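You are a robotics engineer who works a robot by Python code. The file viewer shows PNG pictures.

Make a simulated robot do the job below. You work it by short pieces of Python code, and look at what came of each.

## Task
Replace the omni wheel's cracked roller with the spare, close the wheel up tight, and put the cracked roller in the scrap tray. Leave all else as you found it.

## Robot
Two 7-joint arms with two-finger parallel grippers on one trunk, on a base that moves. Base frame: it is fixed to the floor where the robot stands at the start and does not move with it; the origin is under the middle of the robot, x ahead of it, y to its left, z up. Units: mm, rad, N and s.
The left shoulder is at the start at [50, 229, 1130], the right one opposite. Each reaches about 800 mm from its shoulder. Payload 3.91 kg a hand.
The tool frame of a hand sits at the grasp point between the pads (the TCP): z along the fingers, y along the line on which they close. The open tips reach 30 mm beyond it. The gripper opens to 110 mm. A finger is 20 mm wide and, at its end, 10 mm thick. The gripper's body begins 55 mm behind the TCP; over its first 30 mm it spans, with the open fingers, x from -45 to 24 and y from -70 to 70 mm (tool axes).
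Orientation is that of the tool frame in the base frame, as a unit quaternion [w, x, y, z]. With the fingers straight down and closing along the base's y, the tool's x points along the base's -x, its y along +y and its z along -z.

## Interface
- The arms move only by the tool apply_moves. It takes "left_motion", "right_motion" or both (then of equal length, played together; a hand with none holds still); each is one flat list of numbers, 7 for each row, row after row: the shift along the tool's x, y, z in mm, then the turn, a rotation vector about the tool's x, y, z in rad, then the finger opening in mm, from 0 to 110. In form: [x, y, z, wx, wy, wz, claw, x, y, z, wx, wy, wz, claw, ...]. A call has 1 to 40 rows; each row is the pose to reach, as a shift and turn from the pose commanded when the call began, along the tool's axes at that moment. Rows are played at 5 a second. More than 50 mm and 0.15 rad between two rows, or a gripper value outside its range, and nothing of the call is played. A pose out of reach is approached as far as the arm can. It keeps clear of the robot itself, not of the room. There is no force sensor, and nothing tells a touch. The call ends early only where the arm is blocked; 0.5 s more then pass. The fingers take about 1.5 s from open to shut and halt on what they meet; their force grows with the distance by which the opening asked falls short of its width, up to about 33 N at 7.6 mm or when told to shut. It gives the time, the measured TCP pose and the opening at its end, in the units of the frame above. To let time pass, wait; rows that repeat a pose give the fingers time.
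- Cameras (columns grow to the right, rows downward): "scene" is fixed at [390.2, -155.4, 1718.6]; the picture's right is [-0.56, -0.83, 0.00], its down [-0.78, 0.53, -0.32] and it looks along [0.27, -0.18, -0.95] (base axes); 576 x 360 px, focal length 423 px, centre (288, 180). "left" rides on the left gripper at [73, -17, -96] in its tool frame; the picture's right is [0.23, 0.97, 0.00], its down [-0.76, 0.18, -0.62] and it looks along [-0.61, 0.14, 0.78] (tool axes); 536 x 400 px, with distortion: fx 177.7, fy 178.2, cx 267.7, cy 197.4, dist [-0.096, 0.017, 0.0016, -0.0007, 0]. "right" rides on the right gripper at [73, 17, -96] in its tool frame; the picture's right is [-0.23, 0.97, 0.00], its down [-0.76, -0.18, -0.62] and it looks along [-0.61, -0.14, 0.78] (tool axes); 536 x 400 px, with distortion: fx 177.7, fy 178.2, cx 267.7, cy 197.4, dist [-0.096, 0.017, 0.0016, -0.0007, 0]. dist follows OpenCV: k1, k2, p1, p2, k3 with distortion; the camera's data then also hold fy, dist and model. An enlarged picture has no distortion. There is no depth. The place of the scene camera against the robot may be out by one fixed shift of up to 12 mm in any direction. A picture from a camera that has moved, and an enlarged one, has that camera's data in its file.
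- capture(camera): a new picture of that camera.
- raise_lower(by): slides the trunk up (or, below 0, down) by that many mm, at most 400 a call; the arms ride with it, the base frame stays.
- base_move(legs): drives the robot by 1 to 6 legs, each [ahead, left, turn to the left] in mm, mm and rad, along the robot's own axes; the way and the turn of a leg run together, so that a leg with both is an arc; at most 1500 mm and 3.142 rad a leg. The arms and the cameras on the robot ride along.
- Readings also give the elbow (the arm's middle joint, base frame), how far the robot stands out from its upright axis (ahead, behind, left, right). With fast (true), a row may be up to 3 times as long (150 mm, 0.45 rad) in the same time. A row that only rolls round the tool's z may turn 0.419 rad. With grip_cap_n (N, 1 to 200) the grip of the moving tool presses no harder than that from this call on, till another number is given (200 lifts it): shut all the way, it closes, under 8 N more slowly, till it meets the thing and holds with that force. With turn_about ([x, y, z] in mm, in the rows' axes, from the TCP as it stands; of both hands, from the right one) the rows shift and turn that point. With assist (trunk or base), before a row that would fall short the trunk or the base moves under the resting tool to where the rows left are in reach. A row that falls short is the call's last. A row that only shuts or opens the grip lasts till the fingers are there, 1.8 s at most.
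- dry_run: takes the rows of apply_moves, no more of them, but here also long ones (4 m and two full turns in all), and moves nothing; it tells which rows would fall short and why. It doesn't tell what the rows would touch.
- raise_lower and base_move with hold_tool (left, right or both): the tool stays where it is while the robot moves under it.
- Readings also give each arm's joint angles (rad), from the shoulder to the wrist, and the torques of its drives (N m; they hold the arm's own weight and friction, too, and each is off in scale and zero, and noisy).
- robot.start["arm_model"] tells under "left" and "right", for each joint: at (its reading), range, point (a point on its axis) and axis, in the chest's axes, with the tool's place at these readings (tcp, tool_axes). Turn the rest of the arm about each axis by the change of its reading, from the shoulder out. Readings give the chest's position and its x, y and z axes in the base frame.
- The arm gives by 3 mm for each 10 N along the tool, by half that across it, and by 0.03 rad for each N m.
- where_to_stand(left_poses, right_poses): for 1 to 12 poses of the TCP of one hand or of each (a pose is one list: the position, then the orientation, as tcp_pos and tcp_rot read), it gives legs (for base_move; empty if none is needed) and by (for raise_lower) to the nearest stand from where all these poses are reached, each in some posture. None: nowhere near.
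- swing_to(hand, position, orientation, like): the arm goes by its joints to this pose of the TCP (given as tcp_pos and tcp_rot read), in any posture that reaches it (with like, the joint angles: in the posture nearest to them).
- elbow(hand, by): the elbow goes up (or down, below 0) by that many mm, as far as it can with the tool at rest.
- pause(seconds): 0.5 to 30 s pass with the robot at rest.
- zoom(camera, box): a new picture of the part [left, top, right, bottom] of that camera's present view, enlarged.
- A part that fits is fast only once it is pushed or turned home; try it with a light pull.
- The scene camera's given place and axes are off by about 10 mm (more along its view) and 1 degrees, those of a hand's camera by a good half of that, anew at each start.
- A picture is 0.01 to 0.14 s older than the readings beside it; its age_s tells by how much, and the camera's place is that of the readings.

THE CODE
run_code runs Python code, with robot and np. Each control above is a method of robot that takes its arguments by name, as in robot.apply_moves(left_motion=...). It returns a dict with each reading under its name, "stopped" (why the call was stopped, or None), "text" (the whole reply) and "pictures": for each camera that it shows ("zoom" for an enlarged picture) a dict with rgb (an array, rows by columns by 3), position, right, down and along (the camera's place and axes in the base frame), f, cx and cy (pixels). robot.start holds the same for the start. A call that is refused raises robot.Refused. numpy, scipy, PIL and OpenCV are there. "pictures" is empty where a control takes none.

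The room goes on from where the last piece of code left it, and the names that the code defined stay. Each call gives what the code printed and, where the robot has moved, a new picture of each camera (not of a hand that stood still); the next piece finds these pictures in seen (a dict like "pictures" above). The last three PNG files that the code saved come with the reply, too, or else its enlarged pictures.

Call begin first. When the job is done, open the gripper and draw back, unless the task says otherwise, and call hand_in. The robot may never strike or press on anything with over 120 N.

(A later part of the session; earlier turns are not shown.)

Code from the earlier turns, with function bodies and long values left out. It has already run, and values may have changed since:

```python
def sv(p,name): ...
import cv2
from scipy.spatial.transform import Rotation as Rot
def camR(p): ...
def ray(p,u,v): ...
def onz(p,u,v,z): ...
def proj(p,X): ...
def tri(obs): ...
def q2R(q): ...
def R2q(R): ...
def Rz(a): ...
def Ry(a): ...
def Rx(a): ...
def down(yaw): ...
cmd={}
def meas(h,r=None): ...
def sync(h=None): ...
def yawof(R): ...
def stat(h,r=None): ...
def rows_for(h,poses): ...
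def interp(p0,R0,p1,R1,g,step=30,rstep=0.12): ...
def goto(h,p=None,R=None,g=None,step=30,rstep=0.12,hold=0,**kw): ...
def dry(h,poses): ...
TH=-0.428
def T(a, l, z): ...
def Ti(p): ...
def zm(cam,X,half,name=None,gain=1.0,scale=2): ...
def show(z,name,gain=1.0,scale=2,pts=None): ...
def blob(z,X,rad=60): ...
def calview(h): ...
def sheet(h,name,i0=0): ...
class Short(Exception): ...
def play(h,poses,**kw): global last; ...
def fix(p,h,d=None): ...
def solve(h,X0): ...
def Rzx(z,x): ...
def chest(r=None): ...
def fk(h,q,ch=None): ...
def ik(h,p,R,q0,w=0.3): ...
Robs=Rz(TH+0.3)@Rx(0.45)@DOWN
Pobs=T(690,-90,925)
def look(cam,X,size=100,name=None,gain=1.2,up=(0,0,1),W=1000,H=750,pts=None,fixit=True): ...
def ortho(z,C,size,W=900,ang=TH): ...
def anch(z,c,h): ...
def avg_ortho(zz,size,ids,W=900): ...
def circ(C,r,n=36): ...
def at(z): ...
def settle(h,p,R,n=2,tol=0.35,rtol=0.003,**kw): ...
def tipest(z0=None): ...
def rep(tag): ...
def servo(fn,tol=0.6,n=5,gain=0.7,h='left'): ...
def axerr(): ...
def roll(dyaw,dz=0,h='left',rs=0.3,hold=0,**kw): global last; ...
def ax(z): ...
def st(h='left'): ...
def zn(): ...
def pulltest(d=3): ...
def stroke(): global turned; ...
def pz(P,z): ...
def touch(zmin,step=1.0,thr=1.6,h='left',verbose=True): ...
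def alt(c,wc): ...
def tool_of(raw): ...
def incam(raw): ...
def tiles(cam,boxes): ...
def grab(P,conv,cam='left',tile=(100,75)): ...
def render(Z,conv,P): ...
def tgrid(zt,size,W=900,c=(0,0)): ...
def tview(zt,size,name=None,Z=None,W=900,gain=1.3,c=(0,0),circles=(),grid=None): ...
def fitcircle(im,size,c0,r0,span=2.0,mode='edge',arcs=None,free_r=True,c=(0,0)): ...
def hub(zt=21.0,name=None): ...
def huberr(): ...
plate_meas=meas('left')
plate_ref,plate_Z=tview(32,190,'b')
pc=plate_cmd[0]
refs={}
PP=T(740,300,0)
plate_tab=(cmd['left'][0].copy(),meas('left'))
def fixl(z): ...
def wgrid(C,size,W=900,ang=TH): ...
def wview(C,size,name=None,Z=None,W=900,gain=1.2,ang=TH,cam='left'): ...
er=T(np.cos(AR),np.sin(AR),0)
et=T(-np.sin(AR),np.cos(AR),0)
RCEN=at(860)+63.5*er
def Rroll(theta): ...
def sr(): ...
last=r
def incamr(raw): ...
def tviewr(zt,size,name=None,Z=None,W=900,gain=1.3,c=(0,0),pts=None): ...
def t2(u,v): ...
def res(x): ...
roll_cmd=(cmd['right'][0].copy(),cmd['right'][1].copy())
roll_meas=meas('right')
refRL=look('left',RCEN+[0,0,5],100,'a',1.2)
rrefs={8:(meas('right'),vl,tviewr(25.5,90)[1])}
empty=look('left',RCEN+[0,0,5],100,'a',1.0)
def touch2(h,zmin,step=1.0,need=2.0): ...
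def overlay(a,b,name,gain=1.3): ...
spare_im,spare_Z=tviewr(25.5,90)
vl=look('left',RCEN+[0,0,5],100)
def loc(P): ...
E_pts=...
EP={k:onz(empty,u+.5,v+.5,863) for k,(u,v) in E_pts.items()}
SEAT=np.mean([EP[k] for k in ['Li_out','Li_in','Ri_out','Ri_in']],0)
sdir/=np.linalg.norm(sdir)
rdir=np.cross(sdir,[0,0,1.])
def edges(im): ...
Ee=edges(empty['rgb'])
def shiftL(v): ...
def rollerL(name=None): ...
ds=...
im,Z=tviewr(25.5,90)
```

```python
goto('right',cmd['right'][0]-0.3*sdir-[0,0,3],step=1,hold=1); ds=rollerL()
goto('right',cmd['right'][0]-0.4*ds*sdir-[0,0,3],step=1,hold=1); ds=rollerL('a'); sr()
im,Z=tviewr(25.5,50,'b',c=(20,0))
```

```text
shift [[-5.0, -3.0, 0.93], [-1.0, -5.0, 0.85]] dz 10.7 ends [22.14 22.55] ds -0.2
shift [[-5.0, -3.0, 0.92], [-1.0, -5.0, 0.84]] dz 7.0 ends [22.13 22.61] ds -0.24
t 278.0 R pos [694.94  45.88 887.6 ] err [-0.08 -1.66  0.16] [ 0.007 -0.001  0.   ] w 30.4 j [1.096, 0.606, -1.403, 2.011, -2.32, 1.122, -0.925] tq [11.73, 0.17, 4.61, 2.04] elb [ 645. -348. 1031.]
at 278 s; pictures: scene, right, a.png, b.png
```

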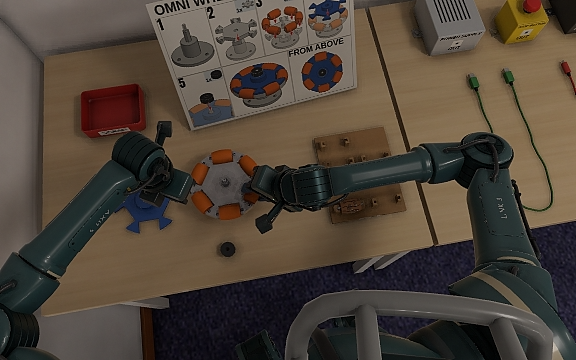

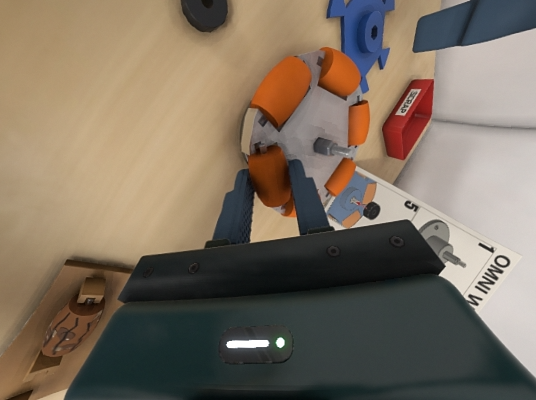

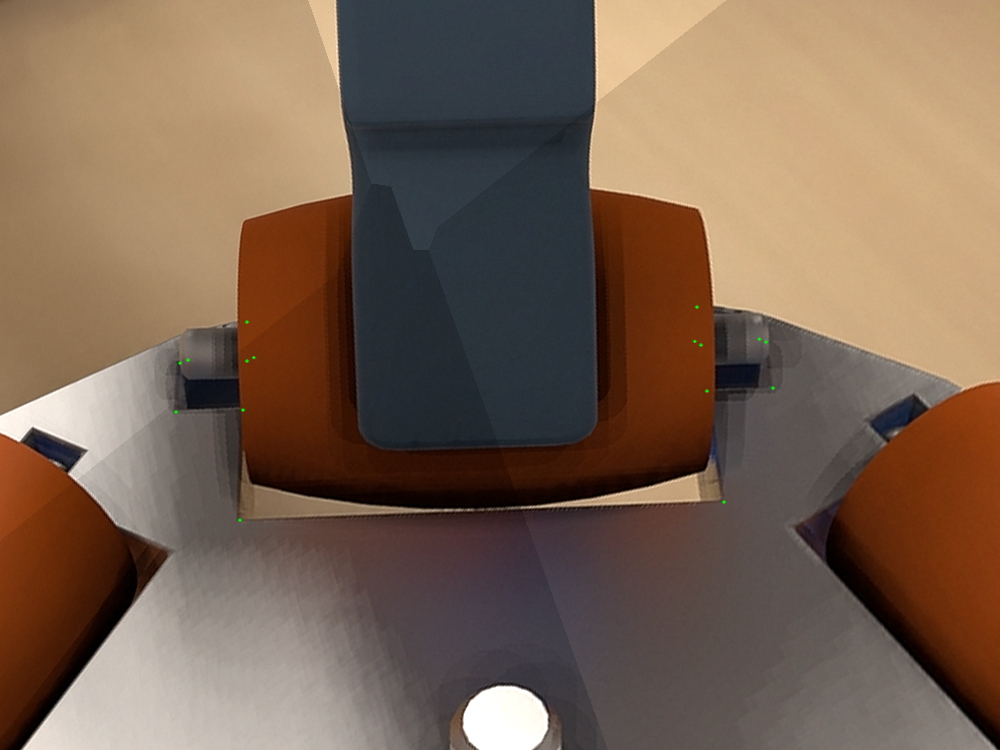

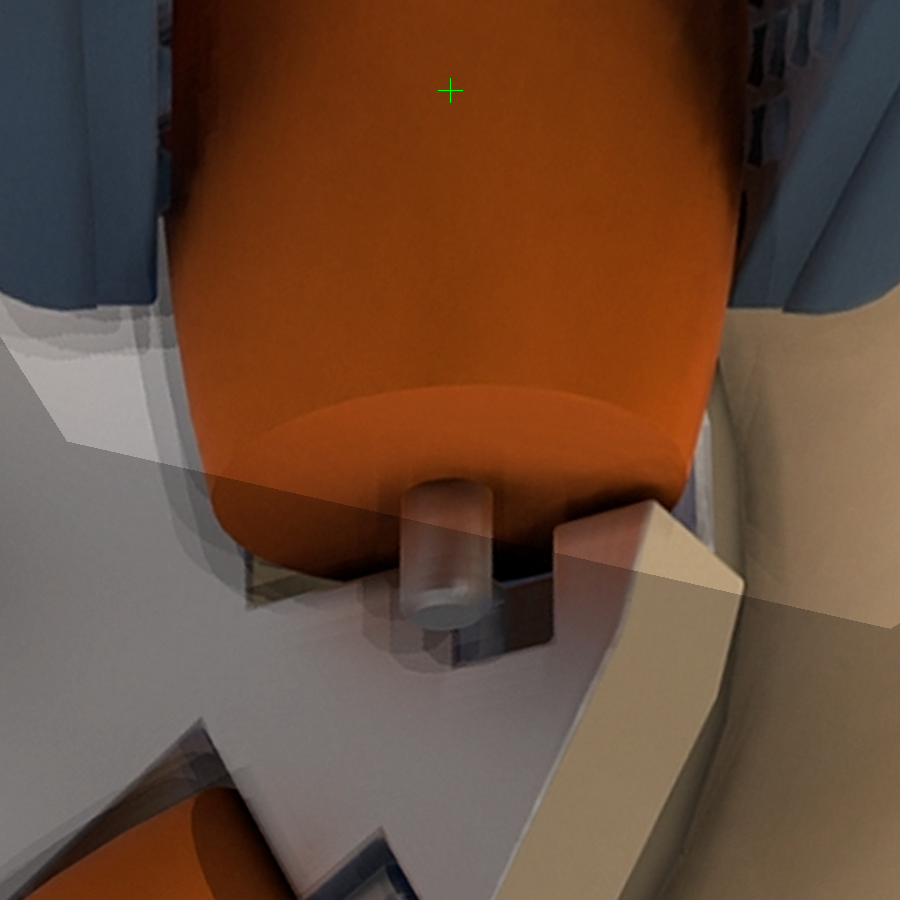

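```python
goto('right',cmd['right'][0]+0.6*rdir-[0,0,2.5],step=1,hold=1); sr()
im,Z=tviewr(25.5,50,'c',c=(20,0))
goto('right',cmd['right'][0]-[0,0,3],step=1,hold=1); ds=rollerL('a'); sr()
im,Z=tviewr(25.5,50,'b',c=(20,0))
```

```text
t 278.9 R pos [694.71  45.44 885.3 ] err [-0.04 -1.57  0.36] [ 0.007  0.003 -0.003] w 30.4 j [1.091, 0.607, -1.405, 2.011, -2.327, 1.117, -0.923] tq [11.77, 0.16, 4.75, 2.0] elb [ 644. -351. 1029.]
shift [[-5.0, -4.0, 0.92], [-1.0, -5.0, 0.82]] dz 1.5 ends [21.89 22.79] ds -0.45
t 280.0 R pos [693.76  46.55 882.1 ] err [-0.99 -0.47  0.16] [ 0.007 -0.001  0.   ] w 30.4 j [1.084, 0.607, -1.408, 2.007, -2.332, 1.112, -0.925] tq [11.71, -0.21, 4.62, 2.01] elb [ 642. -351. 1029.]
at 280 s; pictures: scene, right, c.png, a.png, b.png
```

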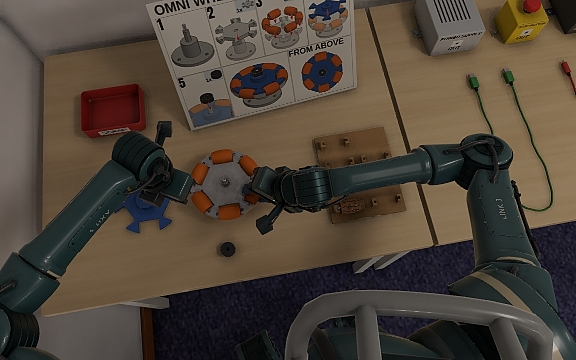

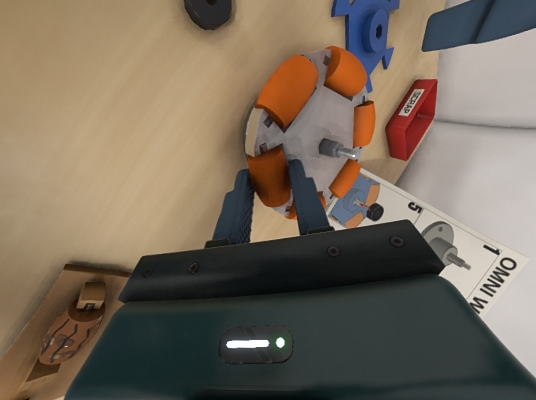

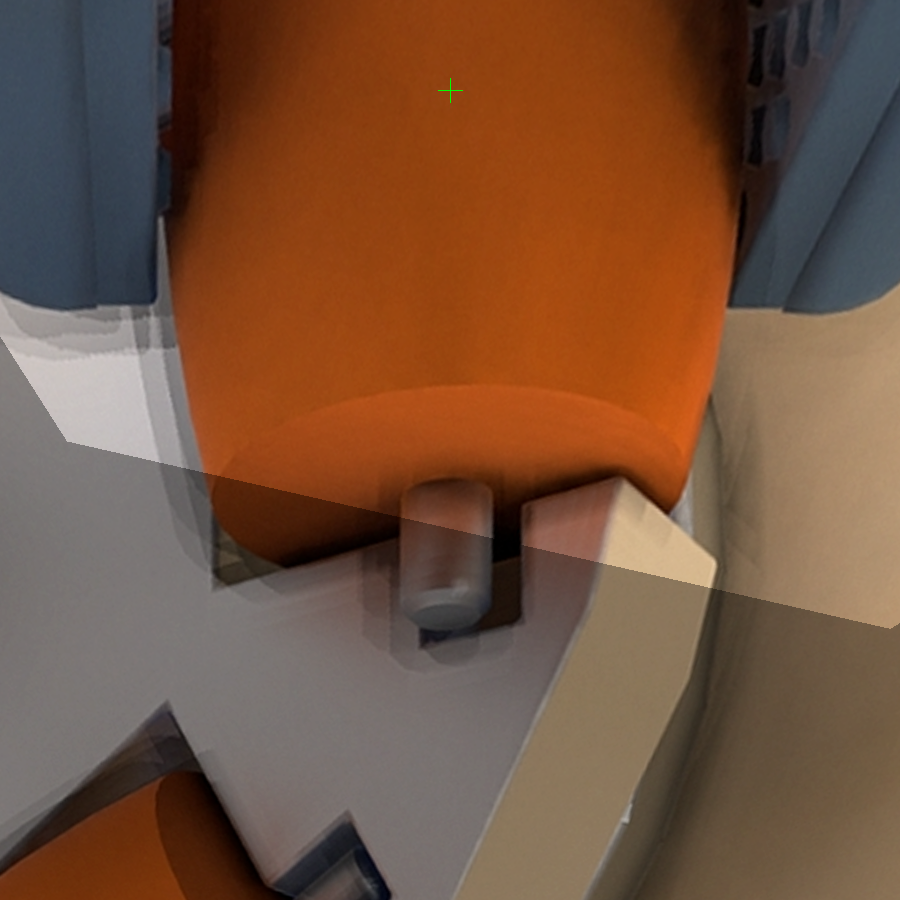

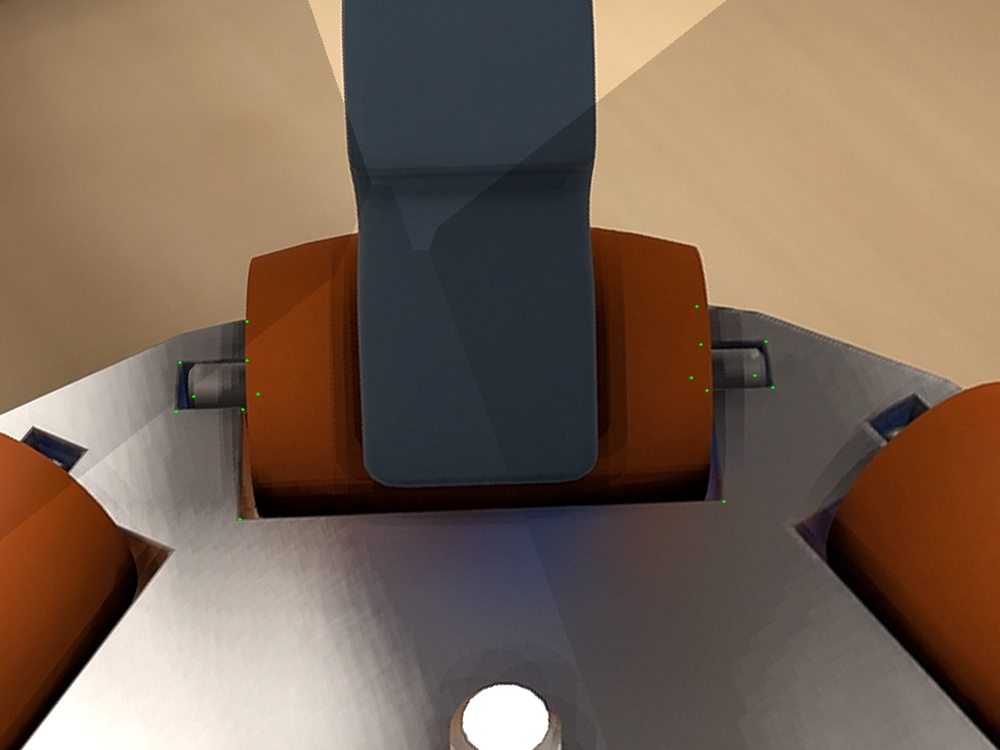

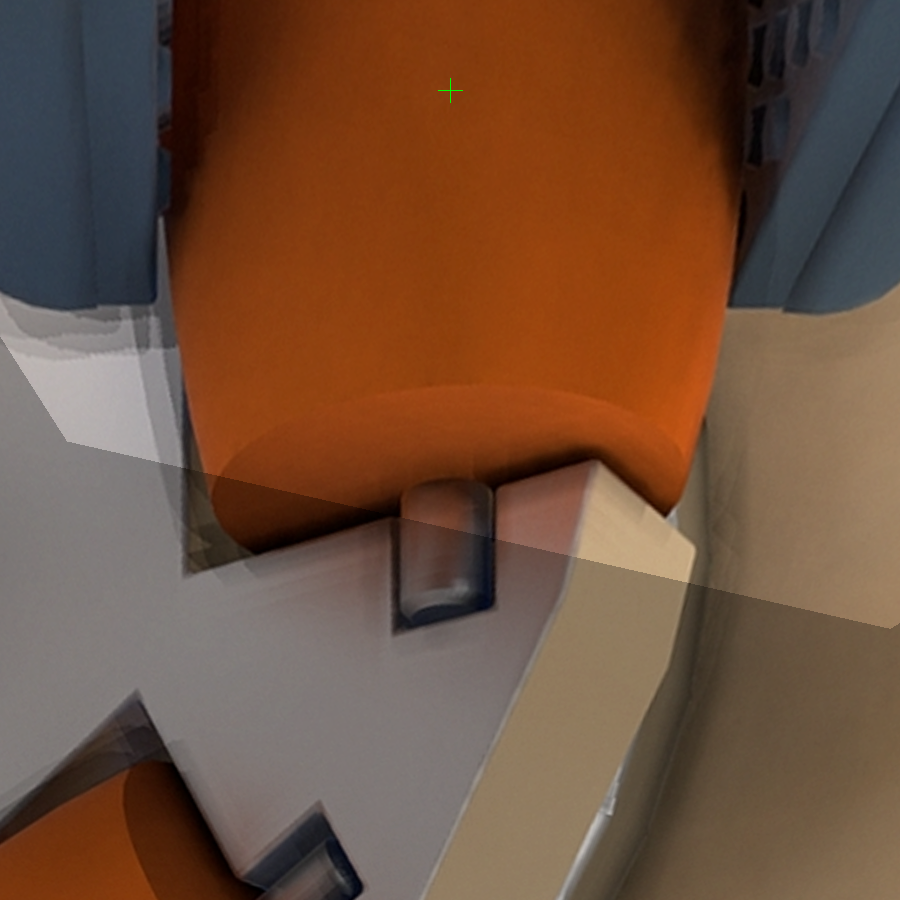

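```python
goto('right',cmd['right'][0]-[0,0,2],step=1,hold=1); sr()
goto('right',cmd['right'][0]-[0,0,1.3],step=1,hold=1); ds=rollerL('c'); sr()
goto('right',g=39,hold=1); sr()
vl=look('left',RCEN+[0,0,5],100); overlay(vl['rgb'],refRL['rgb'],'a',1.2)
im,Z=tviewr(25.5,90,'b')
```

```text
t 280.6 R pos [693.96  45.87 881.  ] err [-0.79 -1.15  1.06] [ 0.007 -0.001  0.   ] w 30.4 j [1.082, 0.607, -1.41, 2.005, -2.335, 1.108, -0.925] tq [11.76, 0.58, 4.67, 1.91] elb [ 641. -351. 1032.]
shift [[-5.0, -3.0, 0.93], [0.0, -4.0, 0.81]] dz -1.1 ends [21.81 22.76] ds -0.47
t 281.3 R pos [694.99  45.79 879.5 ] err [ 0.24 -1.23  0.86] [ 0.008 -0.    -0.004] w 30.4 j [1.08, 0.607, -1.412, 2.004, -2.339, 1.107, -0.925] tq [11.85, 0.49, 4.76, 2.35] elb [ 642. -354. 1028.]
t 282.1 R pos [694.94  45.88 879.6 ] err [ 0.2  -1.14  0.96] [ 0.006 -0.    -0.   ] w 39.3 j [1.08, 0.606, -1.412, 2.004, -2.339, 1.107, -0.925] tq [11.87, 0.71, 4.17, 2.19] elb [ 642. -354. 1028.]
at 282 s; pictures: scene, right, c.png, a.png, b.png
```

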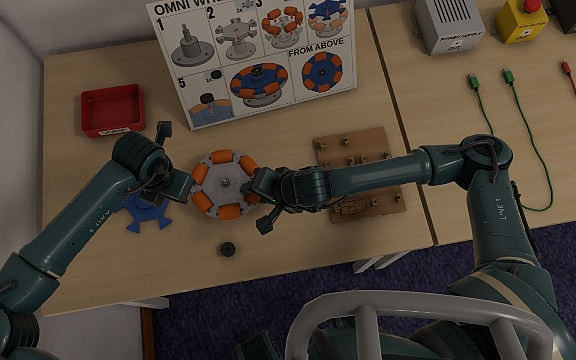

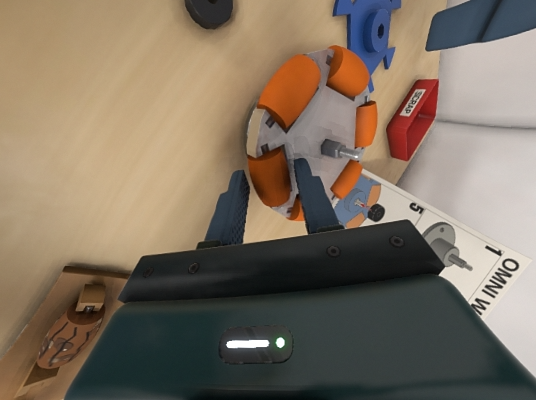

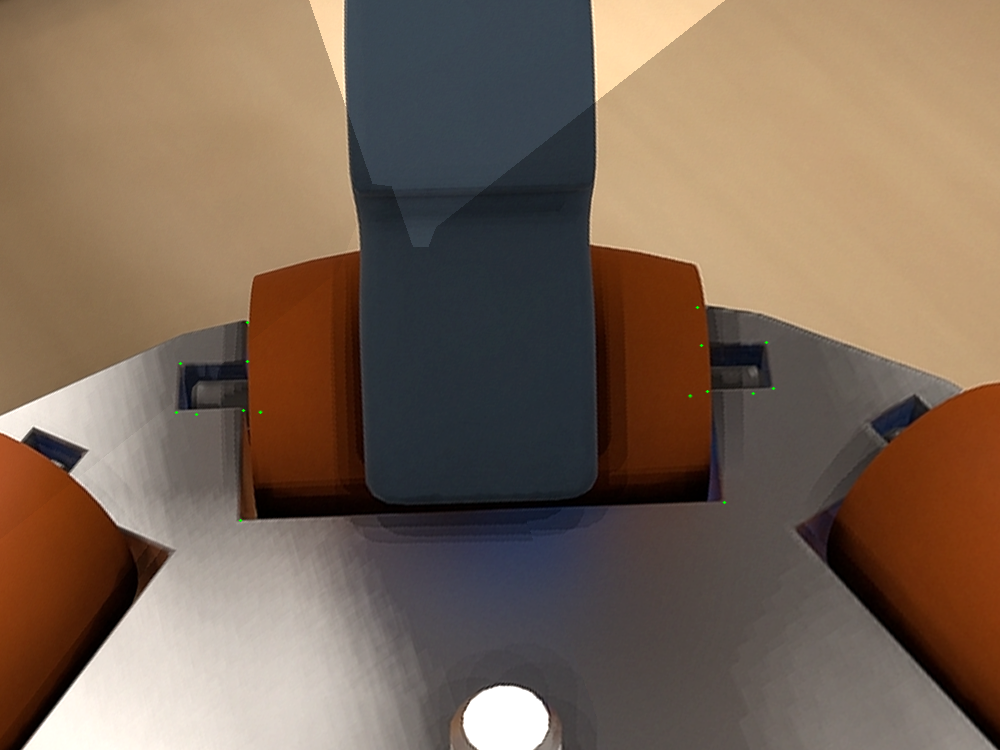

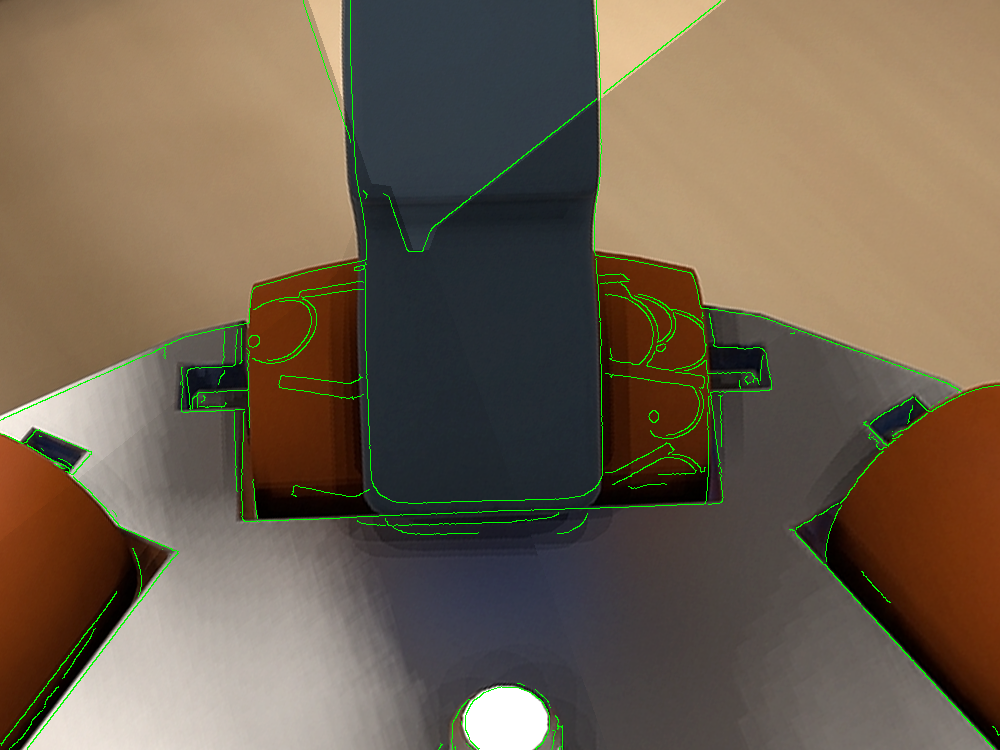

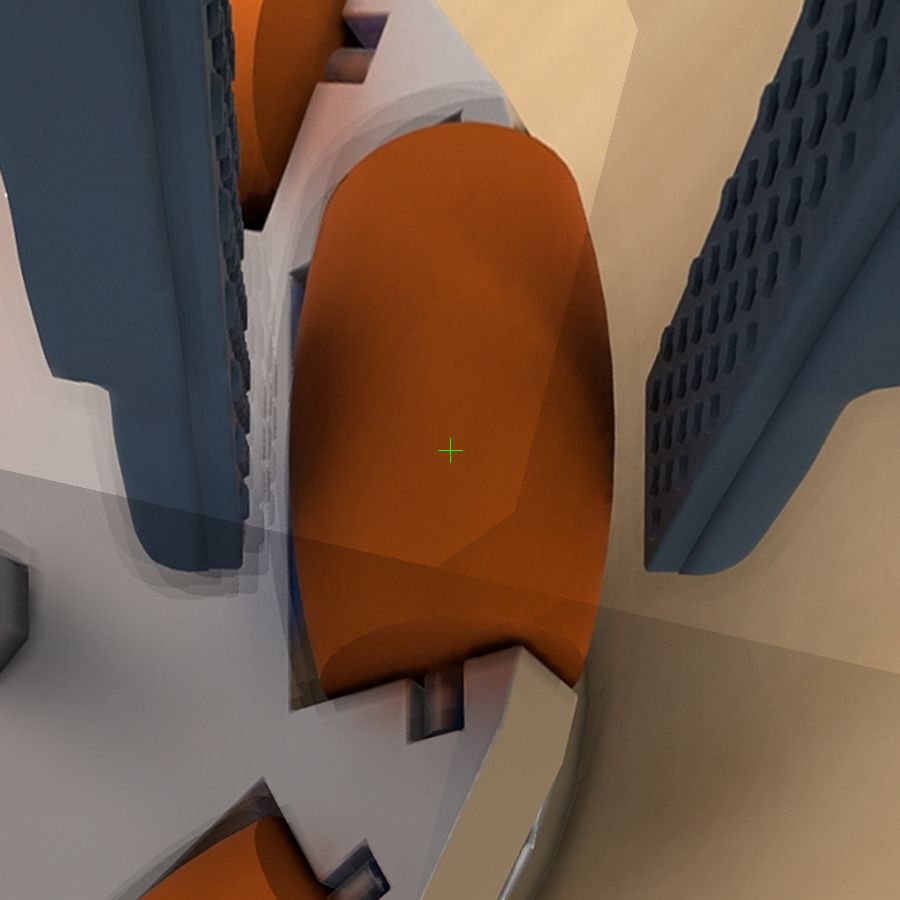

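```python
goto('right',cmd['right'][0]-30*cmd['right'][1][:,2],step=6)
goto('right',cmd['right'][0]-30*cmd['right'][1][:,2],step=15)
goto('right',Pobs,Robs,g=0,step=20,rstep=0.1,hold=2); sr()
goto('left',T(703,210,960)); roll(-np.radians(151),rs=0.35); 
print(Rot.from_matrix(cmd['left'][1]@down(TH).T).as_rotvec())
goto('left',pz(PP,960),down(TH),g=58); goto('left',pz(PP,865),step=15); goto('left',pz(plate_tab[0],845),step=6,hold=1); st()
print(hub(845-818.5,'b'))
vb=look('right',at(865),190,'a')
```

```text
t 286.5 R pos [689.38 -91.31 926.  ] err [-0.62 -1.31  1.  ] [ 0.009 -0.003  0.004] w 0.3 j [1.232, 0.995, -1.351, 2.012, -1.496, 1.213, -2.217] tq [10.71, 1.16, 4.66, 0.77] elb [ 609. -451. 1095.]
[-0.  0.  0.]
t 293.6 rel axis [  6.45 186.69 847.5 ] yaw-TH 0.003 tilt [ 0.003 -0.003] err [-1.92  1.65  2.5 ] w 58.1 j7 -2.744 tq [14.23, -0.12, 6.99, -0.21, 0.06, 0.06, -0.02] elb [ 461.  396. 1109.]
(array([ 0.657, -1.925, 21.856]), 0.04051805553636356)
at 294 s; pictures: scene, right, left, b.png, a.png
```

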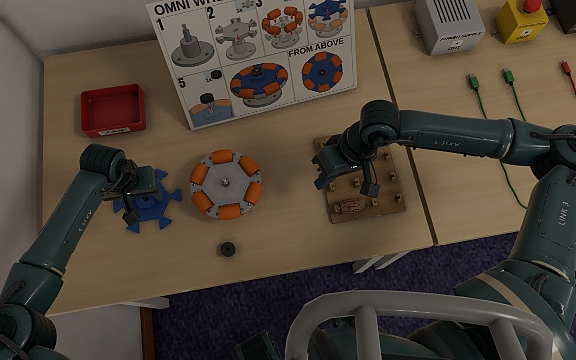

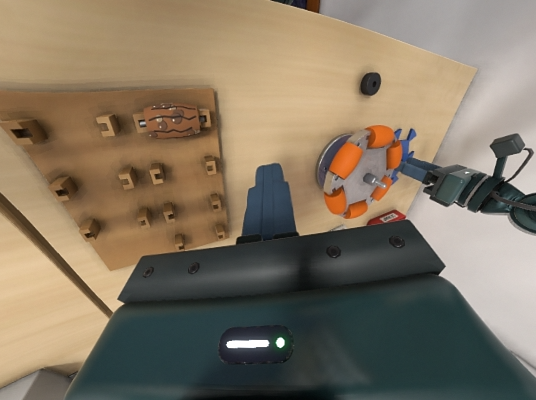

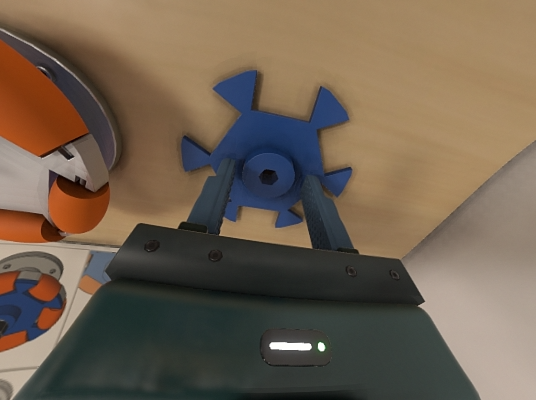

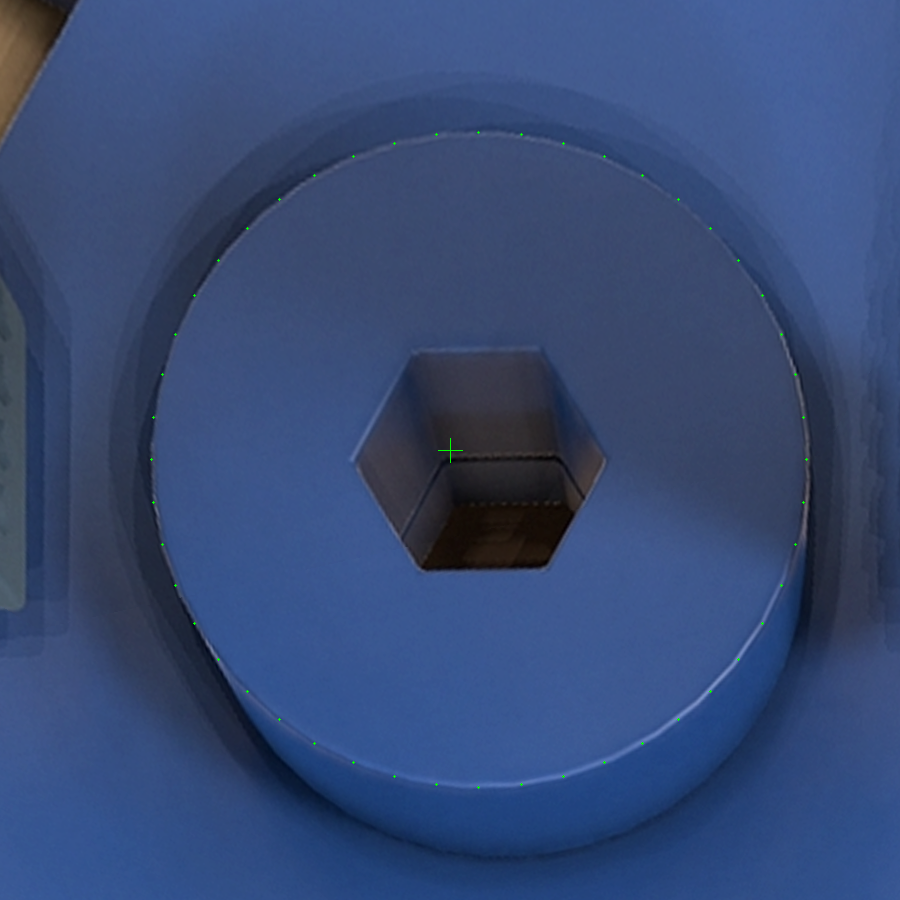

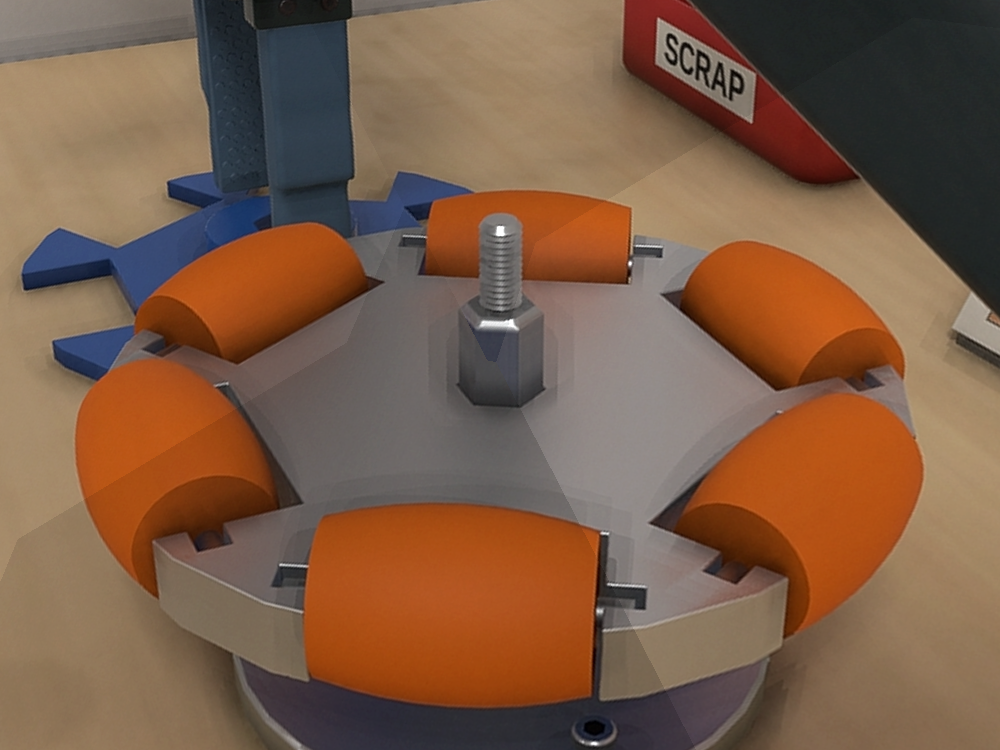

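```python
CAML=incam(plate_Z[0])['position']
def hub3(zt=21):
    cc,q_=hub(zt); assert q_<0.15,(cc,q_)
    return CAML+(np.array([cc[0],cc[1],zt])-CAML)*22.287/cc[2]
HREF=np.array([-0.34,-0.745,21])
def huberr3():
    zt=meas('left')[0][2]-818.5
    return -meas('left')[1]@(hub3(zt)-HREF)
servo(huberr3,0.6,n=6,gain=0.8); st(); print(hub3())
goto('left',g=0,hold=2); st(); print(hub3())
goto('left',cmd['left'][0]+[0,0,10],step=2,hold=1); print(hub3())
im,Z=tview(32,190); overlay(im,tview(32,190,Z=refs[42][1])[0],'a',1.2)
```

```text
servo 2 [-0.32  0.14  0.13]
t 294.7 rel axis [  6.74 185.83 839.4 ] yaw-TH 0.003 tilt [ 0.003 -0.003] err [-1.58  0.94  1.76] w 58.1 j7 -2.745 tq [14.24, 0.34, 6.75, 0.24, 0.02, 0.04, 0.02] elb [ 460.  396. 1106.]
[-0.65  -0.884 21.124]
t 295.9 rel axis [  6.51 185.84 839.3 ] yaw-TH 0.003 tilt [ 0.003 -0.003] err [-1.8   0.95  1.66] w 43.6 j7 -2.745 tq [14.52, 0.05, 6.93, 0.0, 0.1, 0.08, 0.02] elb [ 460.  396. 1106.]
[-0.737 -0.754 20.98 ]
[-0.733 -0.762 20.979]
at 297 s; pictures: scene, left, a.png
```

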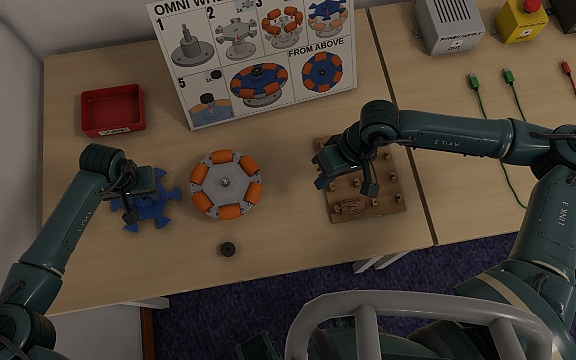

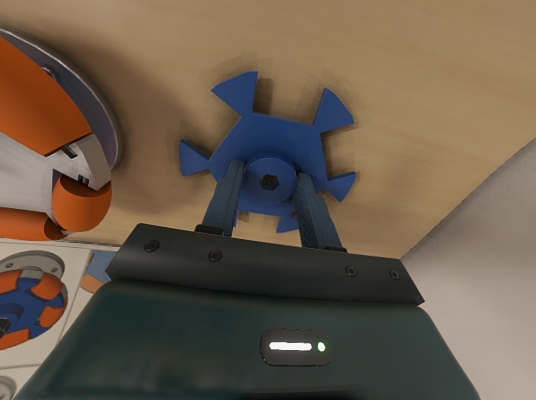

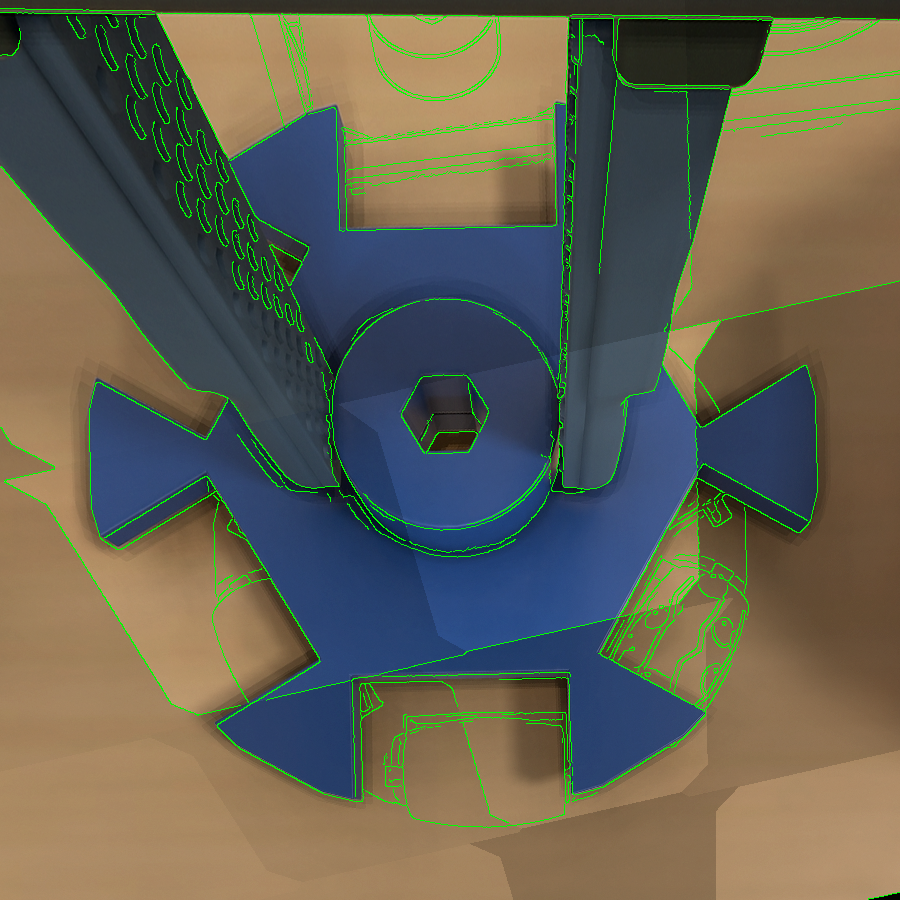

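```python
def tipT(zt,Z=None,name=None):
    im,Z=tview(zt,24,Z=Z,W=600)
    g=cv2.GaussianBlur(im.astype(np.float32),(0,0),1.5); 
    k=25; yy,xx=np.mgrid[-100:101,-100:101]; rr=np.hypot(xx,yy)/k
    ker=(rr<2.9)/(rr<2.9).sum()-((rr>3.1)&(rr<3.9))/((rr>3.1)&(rr<3.9)).sum()
    m=cv2.filter2D(g.min(2),-1,ker.astype(np.float32)); m[:150]=-1e3;m[-150:]=-1e3;m[:,:150]=-1e3;m[:,-150:]=-1e3
    j=np.unravel_index(m.argmax(),m.shape)
    cc,q_=fitcircle(im,24,((j[0]-300)/k,-(j[1]-300)/k),3.0,0.6)
    if name: tview(zt,24,name,Z,W=600,circles=[cc])
    return cc,q_
print(0,tipT(plate_meas[0][2]-897,plate_Z))
for dz in [3,8,14,20]: print(dz,tipT(refs[dz][0][0][2]-897,refs[dz][1]))
goto('left',pz(cmd['left'][0],961),step=20)
goto('left',pc+[0,0,60],down(TH),step=20); goto('left',pc+[0,0,40],step=6,hold=1); st()
im,Z=tview(32,190); overlay(im,tview(32,190,Z=refs[42][1])[0],'a',1.2); print(Ti(refs[42][0][0]-ax(0)))
vb=look('right',at(885),190,'b')
```

```text
0 (array([ 6.714, -4.153,  2.698]), 0.25278133469831254)
3 (array([ 5.214, -3.698,  2.793]), 0.2873374425917967)
8 (array([ 6.057, -3.86 ,  2.641]), 0.31090597163943934)
14 (array([-0.428, -0.985,  3.03 ]), 0.021865217353149058)
20 (array([-0.713, -1.005,  3.037]), 0.017986142870400013)
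t 302.4 rel axis [ -0.07   1.26 942.7 ] yaw-TH 0.003 tilt [ 0.003 -0.003] err [-0.54  2.67  1.7 ] w 43.6 j7 -2.295 tq [14.61, -0.43, 8.01, -0.49, 0.04, 0.03, -0.04] elb [ 519.  327. 1151.]
[  0.908  -0.163 942.7  ]
at 302 s; pictures: scene, left, a.png, b.png
```

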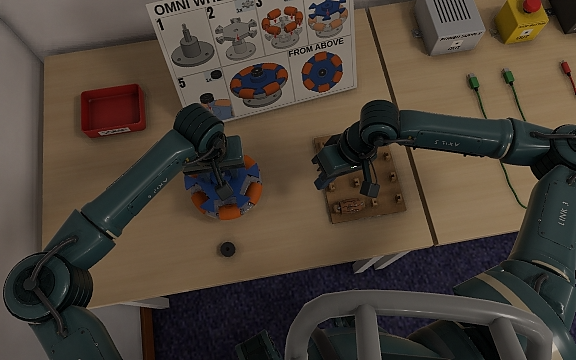

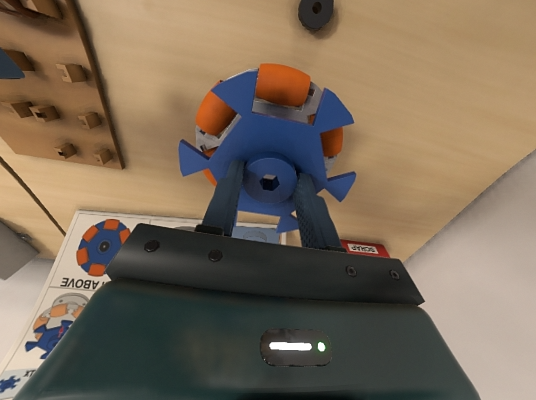

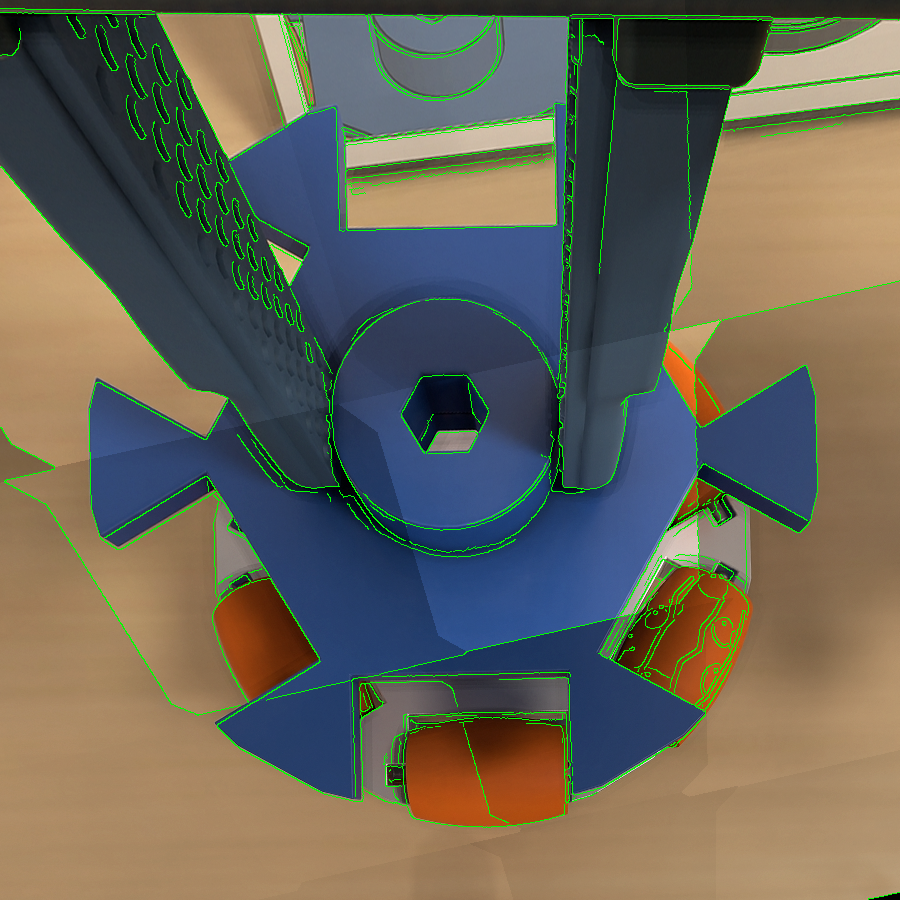

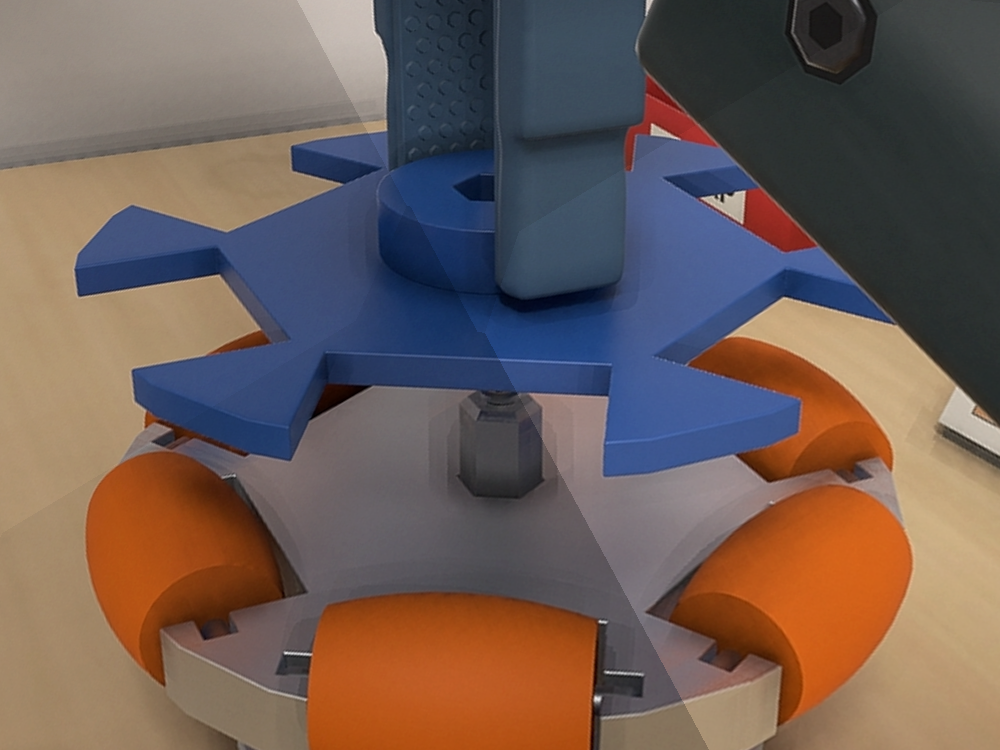

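```python
goto('left',pc+[0,0,18.5],step=3,hold=1); st()
def tiperr():
    cc,q_=tipT(meas('left')[0][2]-897,name='a'); assert q_<0.1,(cc,q_)
    e=-meas('left')[1]@np.array([cc[0]+0.85,cc[1]+0.85,0]); print('  z',meas('left')[0][2],cc,end=''); return e
servo(tiperr,0.45,n=6,gain=0.7); st()
im,Z=tview(32,190); overlay(im,tview(32,190,Z=refs[20][1])[0],'b',1.2)
```

```text
t 304.2 rel axis [  0.41   0.93 921.8 ] yaw-TH 0.003 tilt [ 0.003 -0.003] err [-0.06  2.34  2.3 ] w 43.6 j7 -2.293 tq [14.59, -0.72, 7.94, -0.41, -0.01, 0.01, 0.0] elb [ 519.  327. 1139.]
  z 921.8 [-1.195 -1.264  3.021]  z 921.8 [-1.231 -1.163  3.03 ]  z 922.0 [-1.224 -1.129  3.026]  z 919.8 [ 0.936 -1.435  2.989]  z 920.7 [-1.401 -0.734  3.012]  z 921.0 [-0.237 -0.701  3.015]  z 921.1 [-0.206 -0.499  3.013]servo 6 [ 0.64 -0.35  0.  ]
t 307.3 rel axis [  1.35  -0.4  921.1 ] yaw-TH 0.003 tilt [ 0.003 -0.003] err [1.4  1.94 1.59] w 43.6 j7 -2.293 tq [15.21, -0.19, 8.06, -0.05, 0.11, 0.07, 0.0] elb [ 517.  326. 1139.]
at 307 s; pictures: scene, left, a.png, b.png
```

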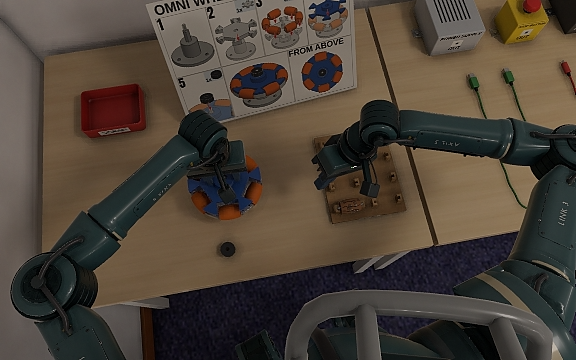

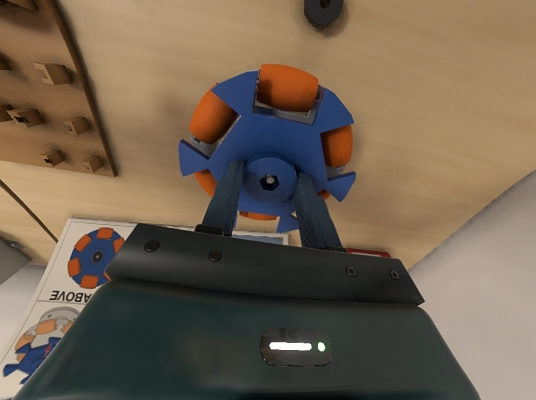

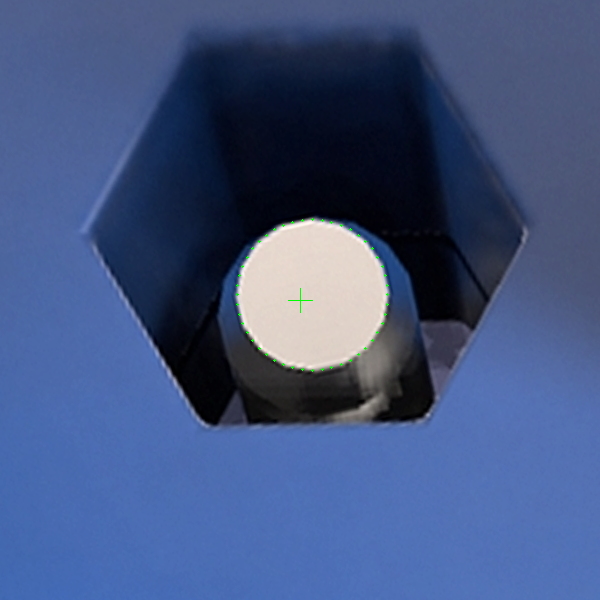

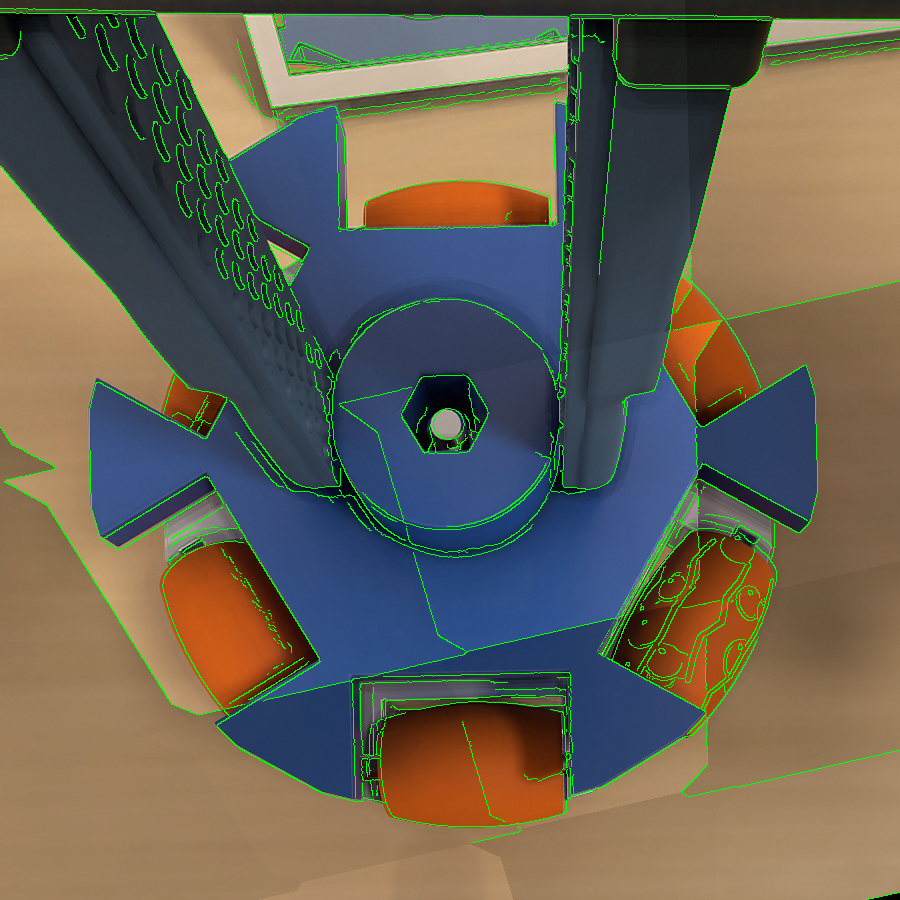

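```python
goto('left',cmd['left'][0]+T(-0.1,0.3,0))
b0=1.8
while cmd['left'][0][2]>903:
    goto('left',cmd['left'][0]-[0,0,2],step=1,hold=1)
    lag=meas('left')[0][2]-cmd['left'][0][2]-b0
    print(round(cmd['left'][0][2],1),meas('left')[0][2],round(lag,1),last['left_joint torques'][:4],hub3())
    if lag>2.2: break
vb=look('right',at(870),190,'b'); tview(32,190,'a');
```

```text
917.5 920.1 0.8 [14.74, 0.02, 8.04, 0.16] [-0.805 -0.74  21.059]
915.5 916.8 -0.5 [14.99, -0.9, 8.17, -0.13] [-0.785 -0.753 21.028]
913.5 915.2 -0.1 [14.59, -0.72, 8.02, -0.26] [-0.79  -0.739 21.046]
911.5 912.0 -1.3 [14.28, 0.17, 7.47, 0.41] [-0.766 -0.758 20.998]
909.5 912.2 0.9 [14.89, -0.45, 7.89, -0.14] [-0.792 -0.766 21.03 ]
907.5 908.5 -0.8 [14.93, -0.6, 7.89, -0.05] [-0.801 -0.721 21.062]
905.5 907.0 -0.3 [15.05, -0.61, 8.07, -0.05] [-0.798 -0.744 21.048]
903.5 905.1 -0.2 [15.05, -0.5, 7.96, 0.13] [-0.786 -0.745 21.043]
901.5 903.9 0.6 [15.1, -0.69, 8.03, 0.0] [-0.79  -0.753 21.034]
at 314 s; pictures: scene, left, b.png, a.png
```

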